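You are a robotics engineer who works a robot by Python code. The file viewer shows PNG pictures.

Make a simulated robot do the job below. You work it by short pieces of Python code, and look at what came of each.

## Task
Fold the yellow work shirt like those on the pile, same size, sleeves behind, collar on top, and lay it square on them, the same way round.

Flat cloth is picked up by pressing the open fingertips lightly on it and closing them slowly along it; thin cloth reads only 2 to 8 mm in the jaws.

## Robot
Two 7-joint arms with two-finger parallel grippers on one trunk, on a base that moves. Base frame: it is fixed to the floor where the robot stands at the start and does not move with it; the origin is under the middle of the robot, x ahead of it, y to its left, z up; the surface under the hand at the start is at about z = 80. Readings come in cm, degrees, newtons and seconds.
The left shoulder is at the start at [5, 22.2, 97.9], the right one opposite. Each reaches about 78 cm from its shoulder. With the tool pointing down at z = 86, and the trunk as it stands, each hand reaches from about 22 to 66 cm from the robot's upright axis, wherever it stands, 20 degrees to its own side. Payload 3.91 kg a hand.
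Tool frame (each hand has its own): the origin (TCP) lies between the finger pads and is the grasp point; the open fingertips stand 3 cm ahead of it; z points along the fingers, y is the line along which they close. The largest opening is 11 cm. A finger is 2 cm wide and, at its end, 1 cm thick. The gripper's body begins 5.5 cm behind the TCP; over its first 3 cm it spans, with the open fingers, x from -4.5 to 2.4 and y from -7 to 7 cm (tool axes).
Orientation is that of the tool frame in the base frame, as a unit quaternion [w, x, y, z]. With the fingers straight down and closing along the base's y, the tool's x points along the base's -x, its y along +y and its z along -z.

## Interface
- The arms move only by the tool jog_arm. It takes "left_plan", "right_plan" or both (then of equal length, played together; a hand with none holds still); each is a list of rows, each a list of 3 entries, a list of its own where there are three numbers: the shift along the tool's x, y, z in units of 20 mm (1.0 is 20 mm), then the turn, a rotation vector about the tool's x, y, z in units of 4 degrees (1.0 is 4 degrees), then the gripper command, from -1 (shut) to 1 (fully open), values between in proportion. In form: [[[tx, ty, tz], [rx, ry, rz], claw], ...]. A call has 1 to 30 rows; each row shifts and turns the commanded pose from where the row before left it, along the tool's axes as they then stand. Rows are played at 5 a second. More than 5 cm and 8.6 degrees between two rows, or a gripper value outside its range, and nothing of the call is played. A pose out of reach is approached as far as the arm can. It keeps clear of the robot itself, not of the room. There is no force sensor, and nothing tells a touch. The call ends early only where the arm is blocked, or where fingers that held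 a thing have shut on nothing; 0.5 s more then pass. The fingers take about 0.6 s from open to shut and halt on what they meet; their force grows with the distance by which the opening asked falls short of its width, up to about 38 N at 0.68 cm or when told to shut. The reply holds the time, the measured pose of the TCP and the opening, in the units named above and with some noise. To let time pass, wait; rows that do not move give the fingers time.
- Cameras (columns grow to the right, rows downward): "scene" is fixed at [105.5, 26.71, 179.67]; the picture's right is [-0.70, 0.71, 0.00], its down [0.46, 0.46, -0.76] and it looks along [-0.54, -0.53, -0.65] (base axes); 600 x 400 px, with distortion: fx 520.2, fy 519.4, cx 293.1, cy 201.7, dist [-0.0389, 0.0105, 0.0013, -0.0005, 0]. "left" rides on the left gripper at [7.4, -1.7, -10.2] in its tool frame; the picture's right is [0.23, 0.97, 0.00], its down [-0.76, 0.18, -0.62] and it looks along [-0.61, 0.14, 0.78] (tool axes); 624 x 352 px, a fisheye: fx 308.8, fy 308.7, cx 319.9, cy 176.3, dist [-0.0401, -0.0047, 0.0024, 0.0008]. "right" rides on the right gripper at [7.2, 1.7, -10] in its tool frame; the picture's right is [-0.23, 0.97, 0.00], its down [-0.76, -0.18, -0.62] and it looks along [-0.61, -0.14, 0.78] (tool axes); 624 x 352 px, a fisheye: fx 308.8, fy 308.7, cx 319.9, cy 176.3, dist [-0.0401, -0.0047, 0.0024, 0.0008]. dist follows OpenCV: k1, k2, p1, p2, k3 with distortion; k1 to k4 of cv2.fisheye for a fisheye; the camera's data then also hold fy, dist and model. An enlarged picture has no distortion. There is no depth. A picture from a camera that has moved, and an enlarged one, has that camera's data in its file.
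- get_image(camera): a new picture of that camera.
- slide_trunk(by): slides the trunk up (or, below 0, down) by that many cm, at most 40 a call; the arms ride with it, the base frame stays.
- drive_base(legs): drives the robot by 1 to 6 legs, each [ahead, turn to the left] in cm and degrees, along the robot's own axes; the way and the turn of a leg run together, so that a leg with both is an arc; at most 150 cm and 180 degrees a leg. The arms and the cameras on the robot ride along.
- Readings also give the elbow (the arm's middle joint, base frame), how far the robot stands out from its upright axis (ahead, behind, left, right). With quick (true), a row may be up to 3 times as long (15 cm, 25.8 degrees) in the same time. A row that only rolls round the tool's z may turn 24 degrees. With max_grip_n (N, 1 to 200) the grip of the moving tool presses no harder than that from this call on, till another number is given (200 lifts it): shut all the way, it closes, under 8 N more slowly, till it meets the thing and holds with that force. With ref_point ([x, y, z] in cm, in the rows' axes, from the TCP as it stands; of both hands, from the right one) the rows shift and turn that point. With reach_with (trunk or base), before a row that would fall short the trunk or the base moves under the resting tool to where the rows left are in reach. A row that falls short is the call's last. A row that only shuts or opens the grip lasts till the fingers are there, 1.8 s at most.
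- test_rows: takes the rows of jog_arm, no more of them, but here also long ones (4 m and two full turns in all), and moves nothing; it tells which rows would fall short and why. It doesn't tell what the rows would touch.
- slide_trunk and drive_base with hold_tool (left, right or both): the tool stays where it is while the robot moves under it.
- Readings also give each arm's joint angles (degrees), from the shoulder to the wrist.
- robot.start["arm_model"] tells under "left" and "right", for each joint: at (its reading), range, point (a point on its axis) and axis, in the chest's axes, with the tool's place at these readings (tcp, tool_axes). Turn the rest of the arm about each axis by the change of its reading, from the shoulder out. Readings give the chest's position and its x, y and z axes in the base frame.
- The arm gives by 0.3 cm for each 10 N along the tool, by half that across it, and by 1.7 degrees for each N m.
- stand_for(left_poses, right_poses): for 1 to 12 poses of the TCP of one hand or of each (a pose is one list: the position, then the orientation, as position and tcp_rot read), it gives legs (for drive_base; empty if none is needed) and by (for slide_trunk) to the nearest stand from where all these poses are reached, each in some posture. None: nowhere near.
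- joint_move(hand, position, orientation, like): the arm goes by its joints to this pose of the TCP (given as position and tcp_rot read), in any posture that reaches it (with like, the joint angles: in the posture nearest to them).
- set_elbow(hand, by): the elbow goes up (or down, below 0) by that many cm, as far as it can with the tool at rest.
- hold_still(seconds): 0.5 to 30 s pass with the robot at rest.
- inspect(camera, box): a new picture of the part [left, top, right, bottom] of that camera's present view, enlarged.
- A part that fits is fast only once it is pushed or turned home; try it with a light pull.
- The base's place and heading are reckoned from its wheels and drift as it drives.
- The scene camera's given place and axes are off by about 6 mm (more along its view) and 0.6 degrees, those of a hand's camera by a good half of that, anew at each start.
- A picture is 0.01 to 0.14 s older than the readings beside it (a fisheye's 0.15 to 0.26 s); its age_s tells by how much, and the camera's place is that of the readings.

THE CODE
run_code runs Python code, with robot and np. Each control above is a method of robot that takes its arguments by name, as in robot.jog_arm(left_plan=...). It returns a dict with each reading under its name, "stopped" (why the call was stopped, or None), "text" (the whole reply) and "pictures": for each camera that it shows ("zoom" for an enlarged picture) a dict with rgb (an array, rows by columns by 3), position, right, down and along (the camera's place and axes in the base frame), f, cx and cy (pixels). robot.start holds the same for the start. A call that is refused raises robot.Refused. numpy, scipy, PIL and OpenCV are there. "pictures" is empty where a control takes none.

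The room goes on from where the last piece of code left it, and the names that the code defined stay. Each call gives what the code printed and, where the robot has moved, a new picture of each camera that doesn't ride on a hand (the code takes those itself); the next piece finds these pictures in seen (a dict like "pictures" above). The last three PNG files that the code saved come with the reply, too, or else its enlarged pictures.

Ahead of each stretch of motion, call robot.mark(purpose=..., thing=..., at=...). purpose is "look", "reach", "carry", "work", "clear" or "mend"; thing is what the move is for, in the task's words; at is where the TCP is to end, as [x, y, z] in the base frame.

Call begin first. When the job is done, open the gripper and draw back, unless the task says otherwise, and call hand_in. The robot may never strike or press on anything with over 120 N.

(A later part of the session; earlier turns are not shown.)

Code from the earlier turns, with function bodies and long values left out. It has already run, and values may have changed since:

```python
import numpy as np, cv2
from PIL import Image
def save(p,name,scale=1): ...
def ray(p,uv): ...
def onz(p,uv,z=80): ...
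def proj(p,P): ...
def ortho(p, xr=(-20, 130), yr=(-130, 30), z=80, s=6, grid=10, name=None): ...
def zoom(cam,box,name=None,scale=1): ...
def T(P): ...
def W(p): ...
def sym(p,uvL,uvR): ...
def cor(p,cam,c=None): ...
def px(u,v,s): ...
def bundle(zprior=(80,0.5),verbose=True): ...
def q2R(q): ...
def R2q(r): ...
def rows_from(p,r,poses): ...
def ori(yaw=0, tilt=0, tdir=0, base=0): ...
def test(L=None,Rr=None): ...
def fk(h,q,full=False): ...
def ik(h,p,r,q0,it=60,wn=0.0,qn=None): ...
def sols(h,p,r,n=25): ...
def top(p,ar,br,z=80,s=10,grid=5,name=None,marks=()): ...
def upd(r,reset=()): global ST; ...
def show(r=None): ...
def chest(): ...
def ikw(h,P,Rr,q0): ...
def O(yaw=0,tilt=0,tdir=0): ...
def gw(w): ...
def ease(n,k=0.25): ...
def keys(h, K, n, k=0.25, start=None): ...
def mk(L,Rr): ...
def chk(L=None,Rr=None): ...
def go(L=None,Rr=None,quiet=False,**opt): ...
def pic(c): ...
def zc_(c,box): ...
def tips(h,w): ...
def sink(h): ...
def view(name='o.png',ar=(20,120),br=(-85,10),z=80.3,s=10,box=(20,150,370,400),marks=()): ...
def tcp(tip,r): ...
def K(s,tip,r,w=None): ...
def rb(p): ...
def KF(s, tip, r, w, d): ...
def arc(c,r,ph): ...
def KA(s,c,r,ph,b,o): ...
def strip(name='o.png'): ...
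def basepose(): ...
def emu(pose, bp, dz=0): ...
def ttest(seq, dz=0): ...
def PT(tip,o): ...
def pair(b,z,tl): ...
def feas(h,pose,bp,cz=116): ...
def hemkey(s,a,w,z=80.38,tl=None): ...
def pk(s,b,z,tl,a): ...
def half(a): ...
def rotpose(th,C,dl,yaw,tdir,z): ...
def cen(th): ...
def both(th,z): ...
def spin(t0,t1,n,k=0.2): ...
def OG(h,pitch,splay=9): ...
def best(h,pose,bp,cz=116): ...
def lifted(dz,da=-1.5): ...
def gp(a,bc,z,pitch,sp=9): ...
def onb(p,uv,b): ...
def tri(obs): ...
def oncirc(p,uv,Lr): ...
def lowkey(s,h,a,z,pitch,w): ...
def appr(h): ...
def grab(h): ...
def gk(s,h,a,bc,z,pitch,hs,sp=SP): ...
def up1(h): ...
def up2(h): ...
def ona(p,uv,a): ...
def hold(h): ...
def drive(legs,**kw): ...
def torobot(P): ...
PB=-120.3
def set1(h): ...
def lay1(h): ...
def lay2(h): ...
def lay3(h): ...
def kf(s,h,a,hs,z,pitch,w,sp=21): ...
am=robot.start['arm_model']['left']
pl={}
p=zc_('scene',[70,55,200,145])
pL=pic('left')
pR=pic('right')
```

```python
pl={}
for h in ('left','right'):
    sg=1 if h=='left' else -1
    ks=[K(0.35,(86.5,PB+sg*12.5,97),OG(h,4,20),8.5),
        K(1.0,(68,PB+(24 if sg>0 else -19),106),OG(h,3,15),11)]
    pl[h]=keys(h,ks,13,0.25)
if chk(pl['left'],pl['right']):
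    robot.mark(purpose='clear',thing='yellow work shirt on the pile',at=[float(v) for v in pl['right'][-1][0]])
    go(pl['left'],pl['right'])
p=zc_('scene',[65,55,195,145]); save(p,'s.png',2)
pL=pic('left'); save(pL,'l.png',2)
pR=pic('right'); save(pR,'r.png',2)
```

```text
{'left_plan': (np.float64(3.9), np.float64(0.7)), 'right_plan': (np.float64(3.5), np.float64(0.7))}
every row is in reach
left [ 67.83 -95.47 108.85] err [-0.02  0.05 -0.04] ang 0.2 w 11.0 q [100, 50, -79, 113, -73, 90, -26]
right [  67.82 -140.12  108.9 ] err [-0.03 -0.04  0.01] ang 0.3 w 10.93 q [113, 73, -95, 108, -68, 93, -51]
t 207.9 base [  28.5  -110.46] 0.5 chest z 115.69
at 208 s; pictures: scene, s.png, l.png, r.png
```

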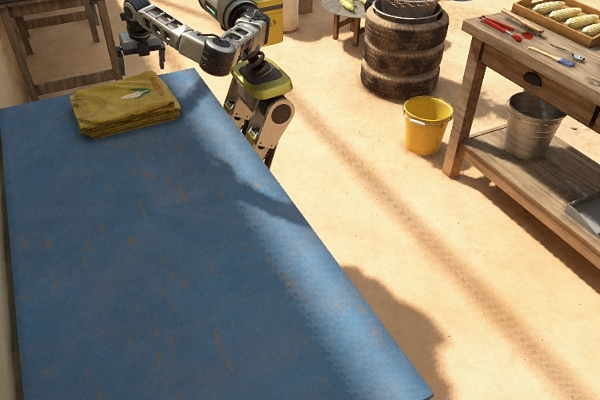

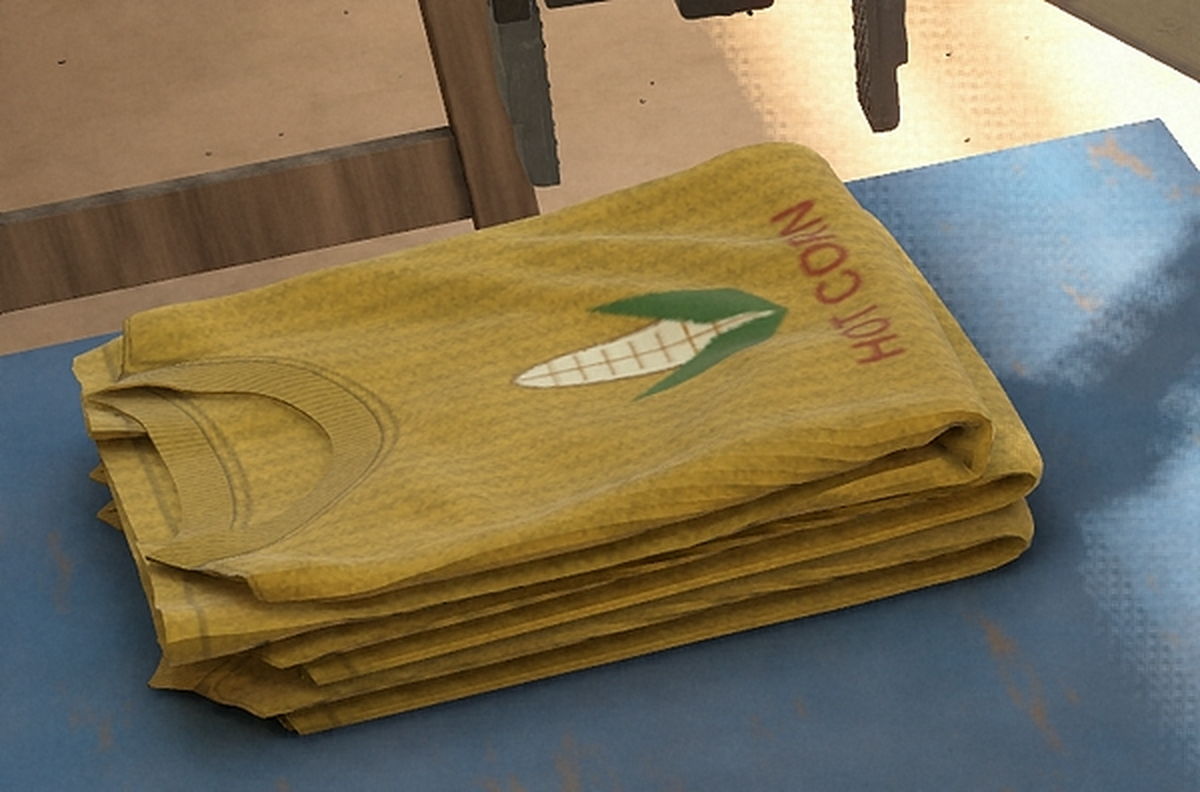

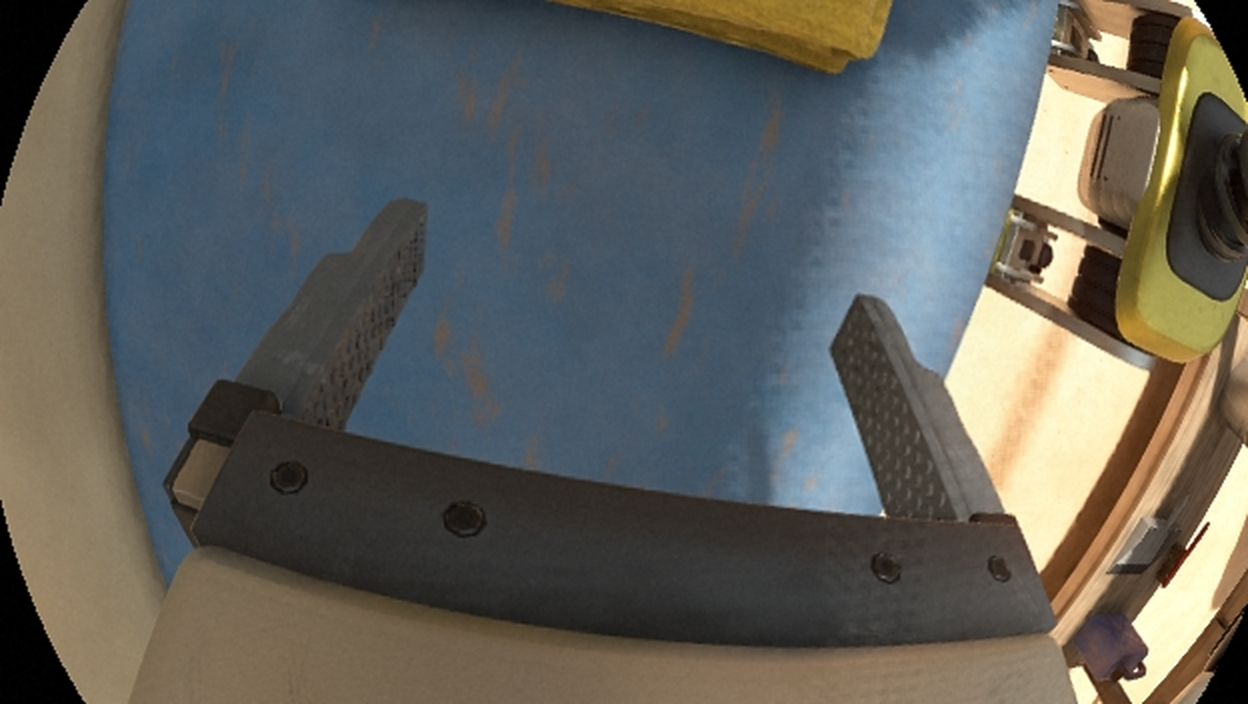

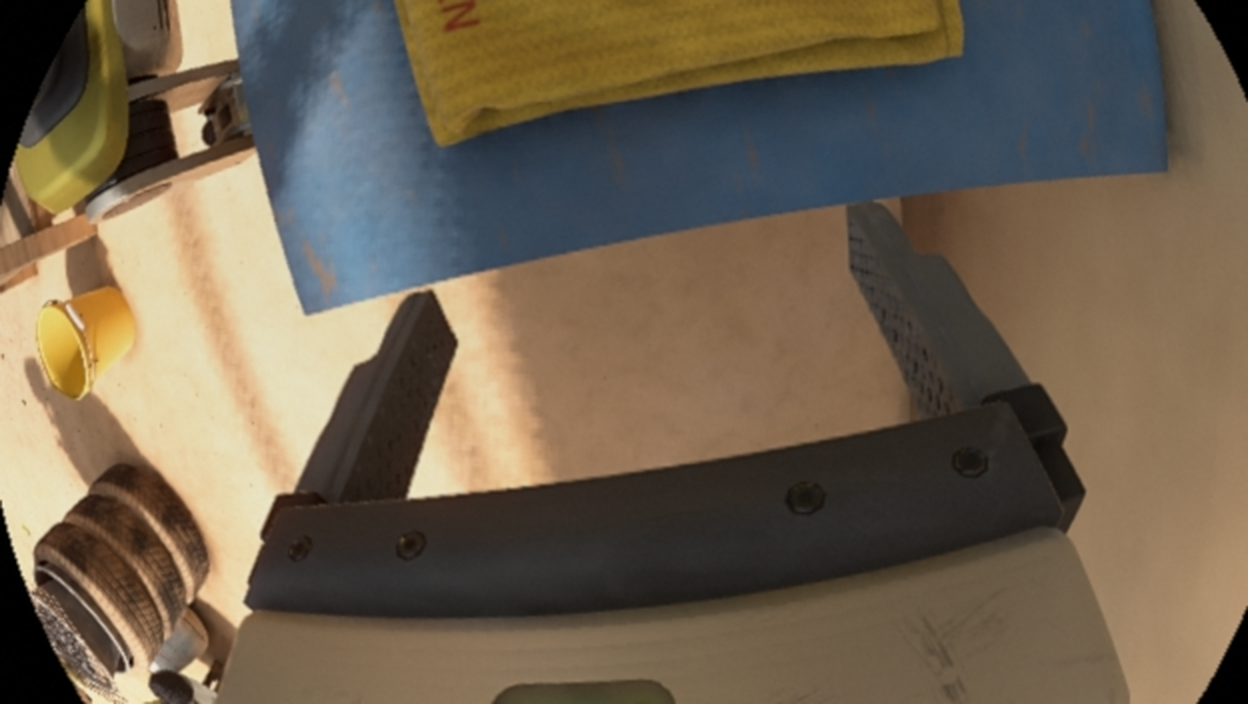

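```python
s0=robot.start['pictures']['scene']['rgb']; s1=robot.get_image(camera='scene')['pictures']['scene']['rgb']
Image.fromarray(np.vstack([s0,s1])).resize((900,1200),Image.BICUBIC).save('cmp.png')
c0=cv2.resize(s0[60:150,60:200],None,fx=6,fy=6,interpolation=cv2.INTER_CUBIC); c1=cv2.resize(s1[60:150,60:200],None,fx=6,fy=6,interpolation=cv2.INTER_CUBIC)
Image.fromarray(np.vstack([c0,c1])).save('cmp2.png')
top(p,(50,100),(-140,-92),z=86,s=16,name='ts.png')
```

```text
at 208 s; pictures: cmp.png, cmp2.png, ts.png
```

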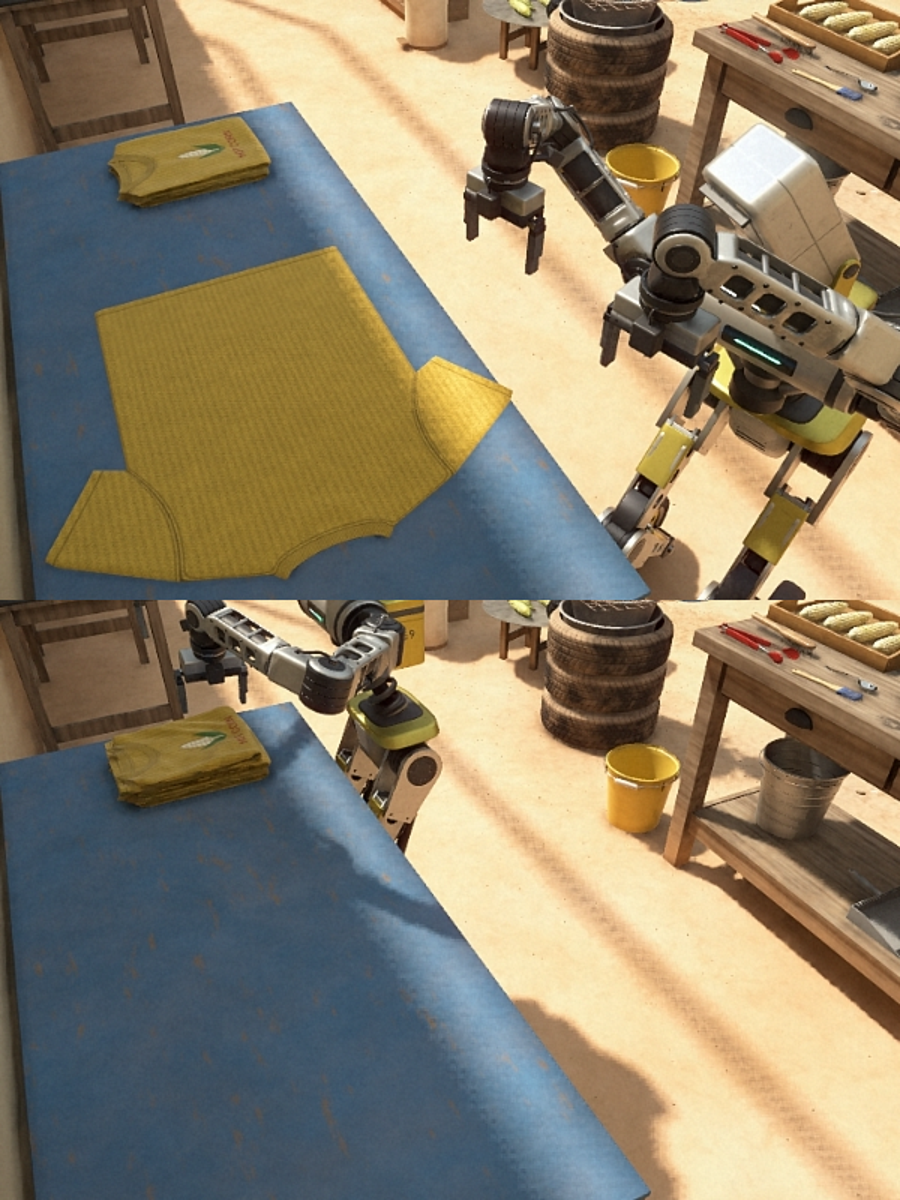

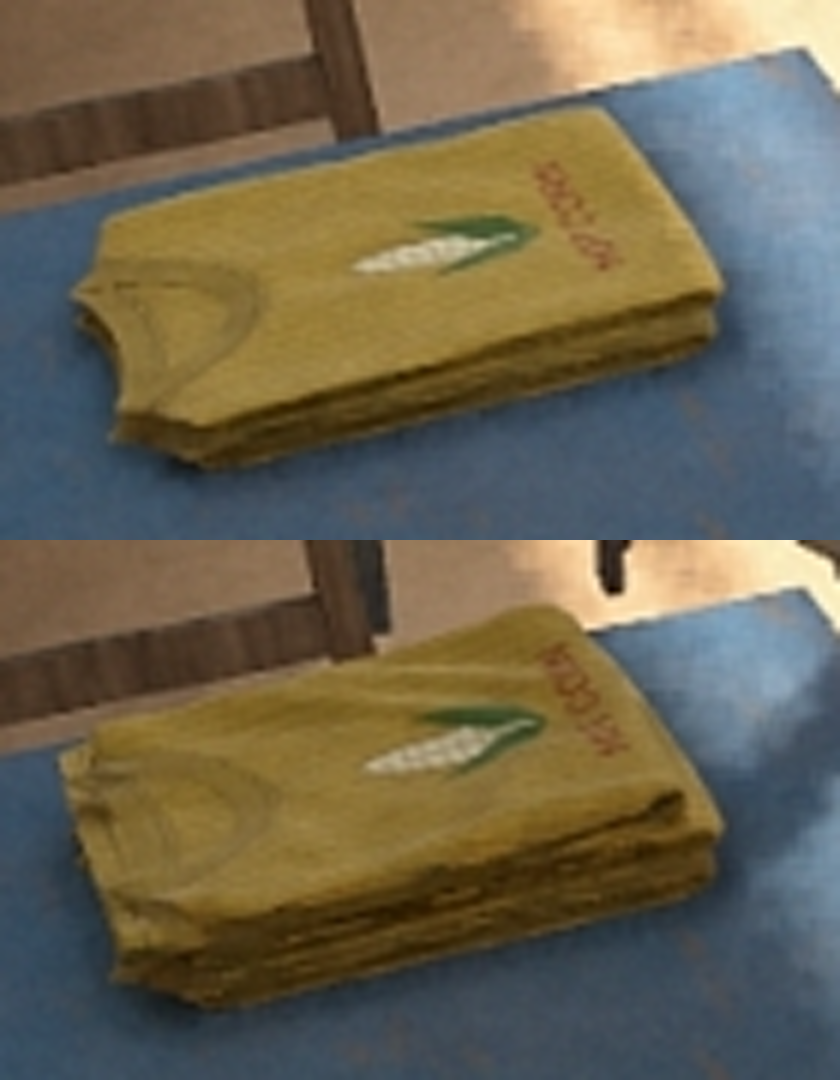

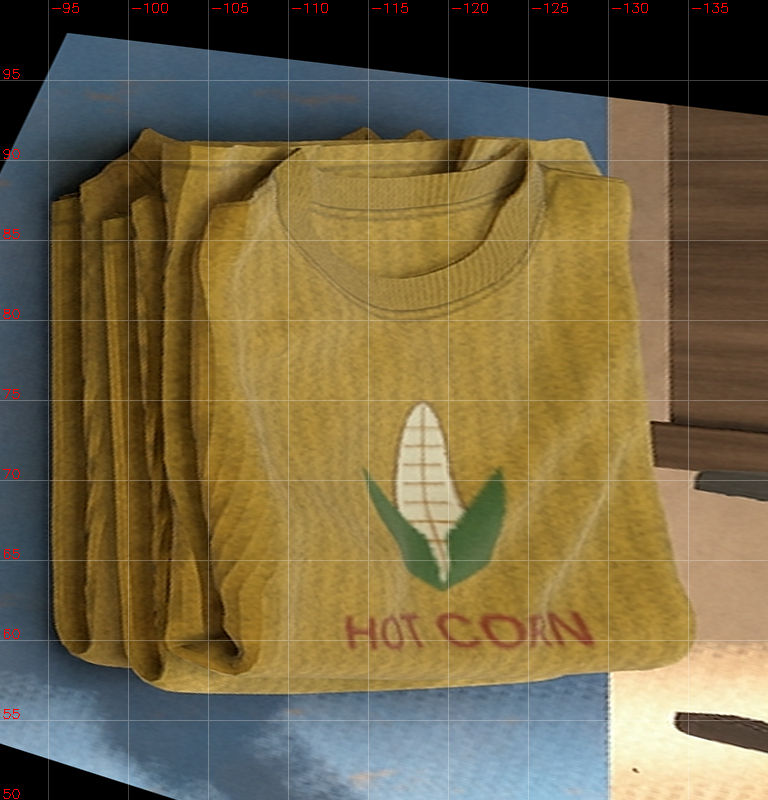

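Request:
hand_in()

```text
Handed in.
```

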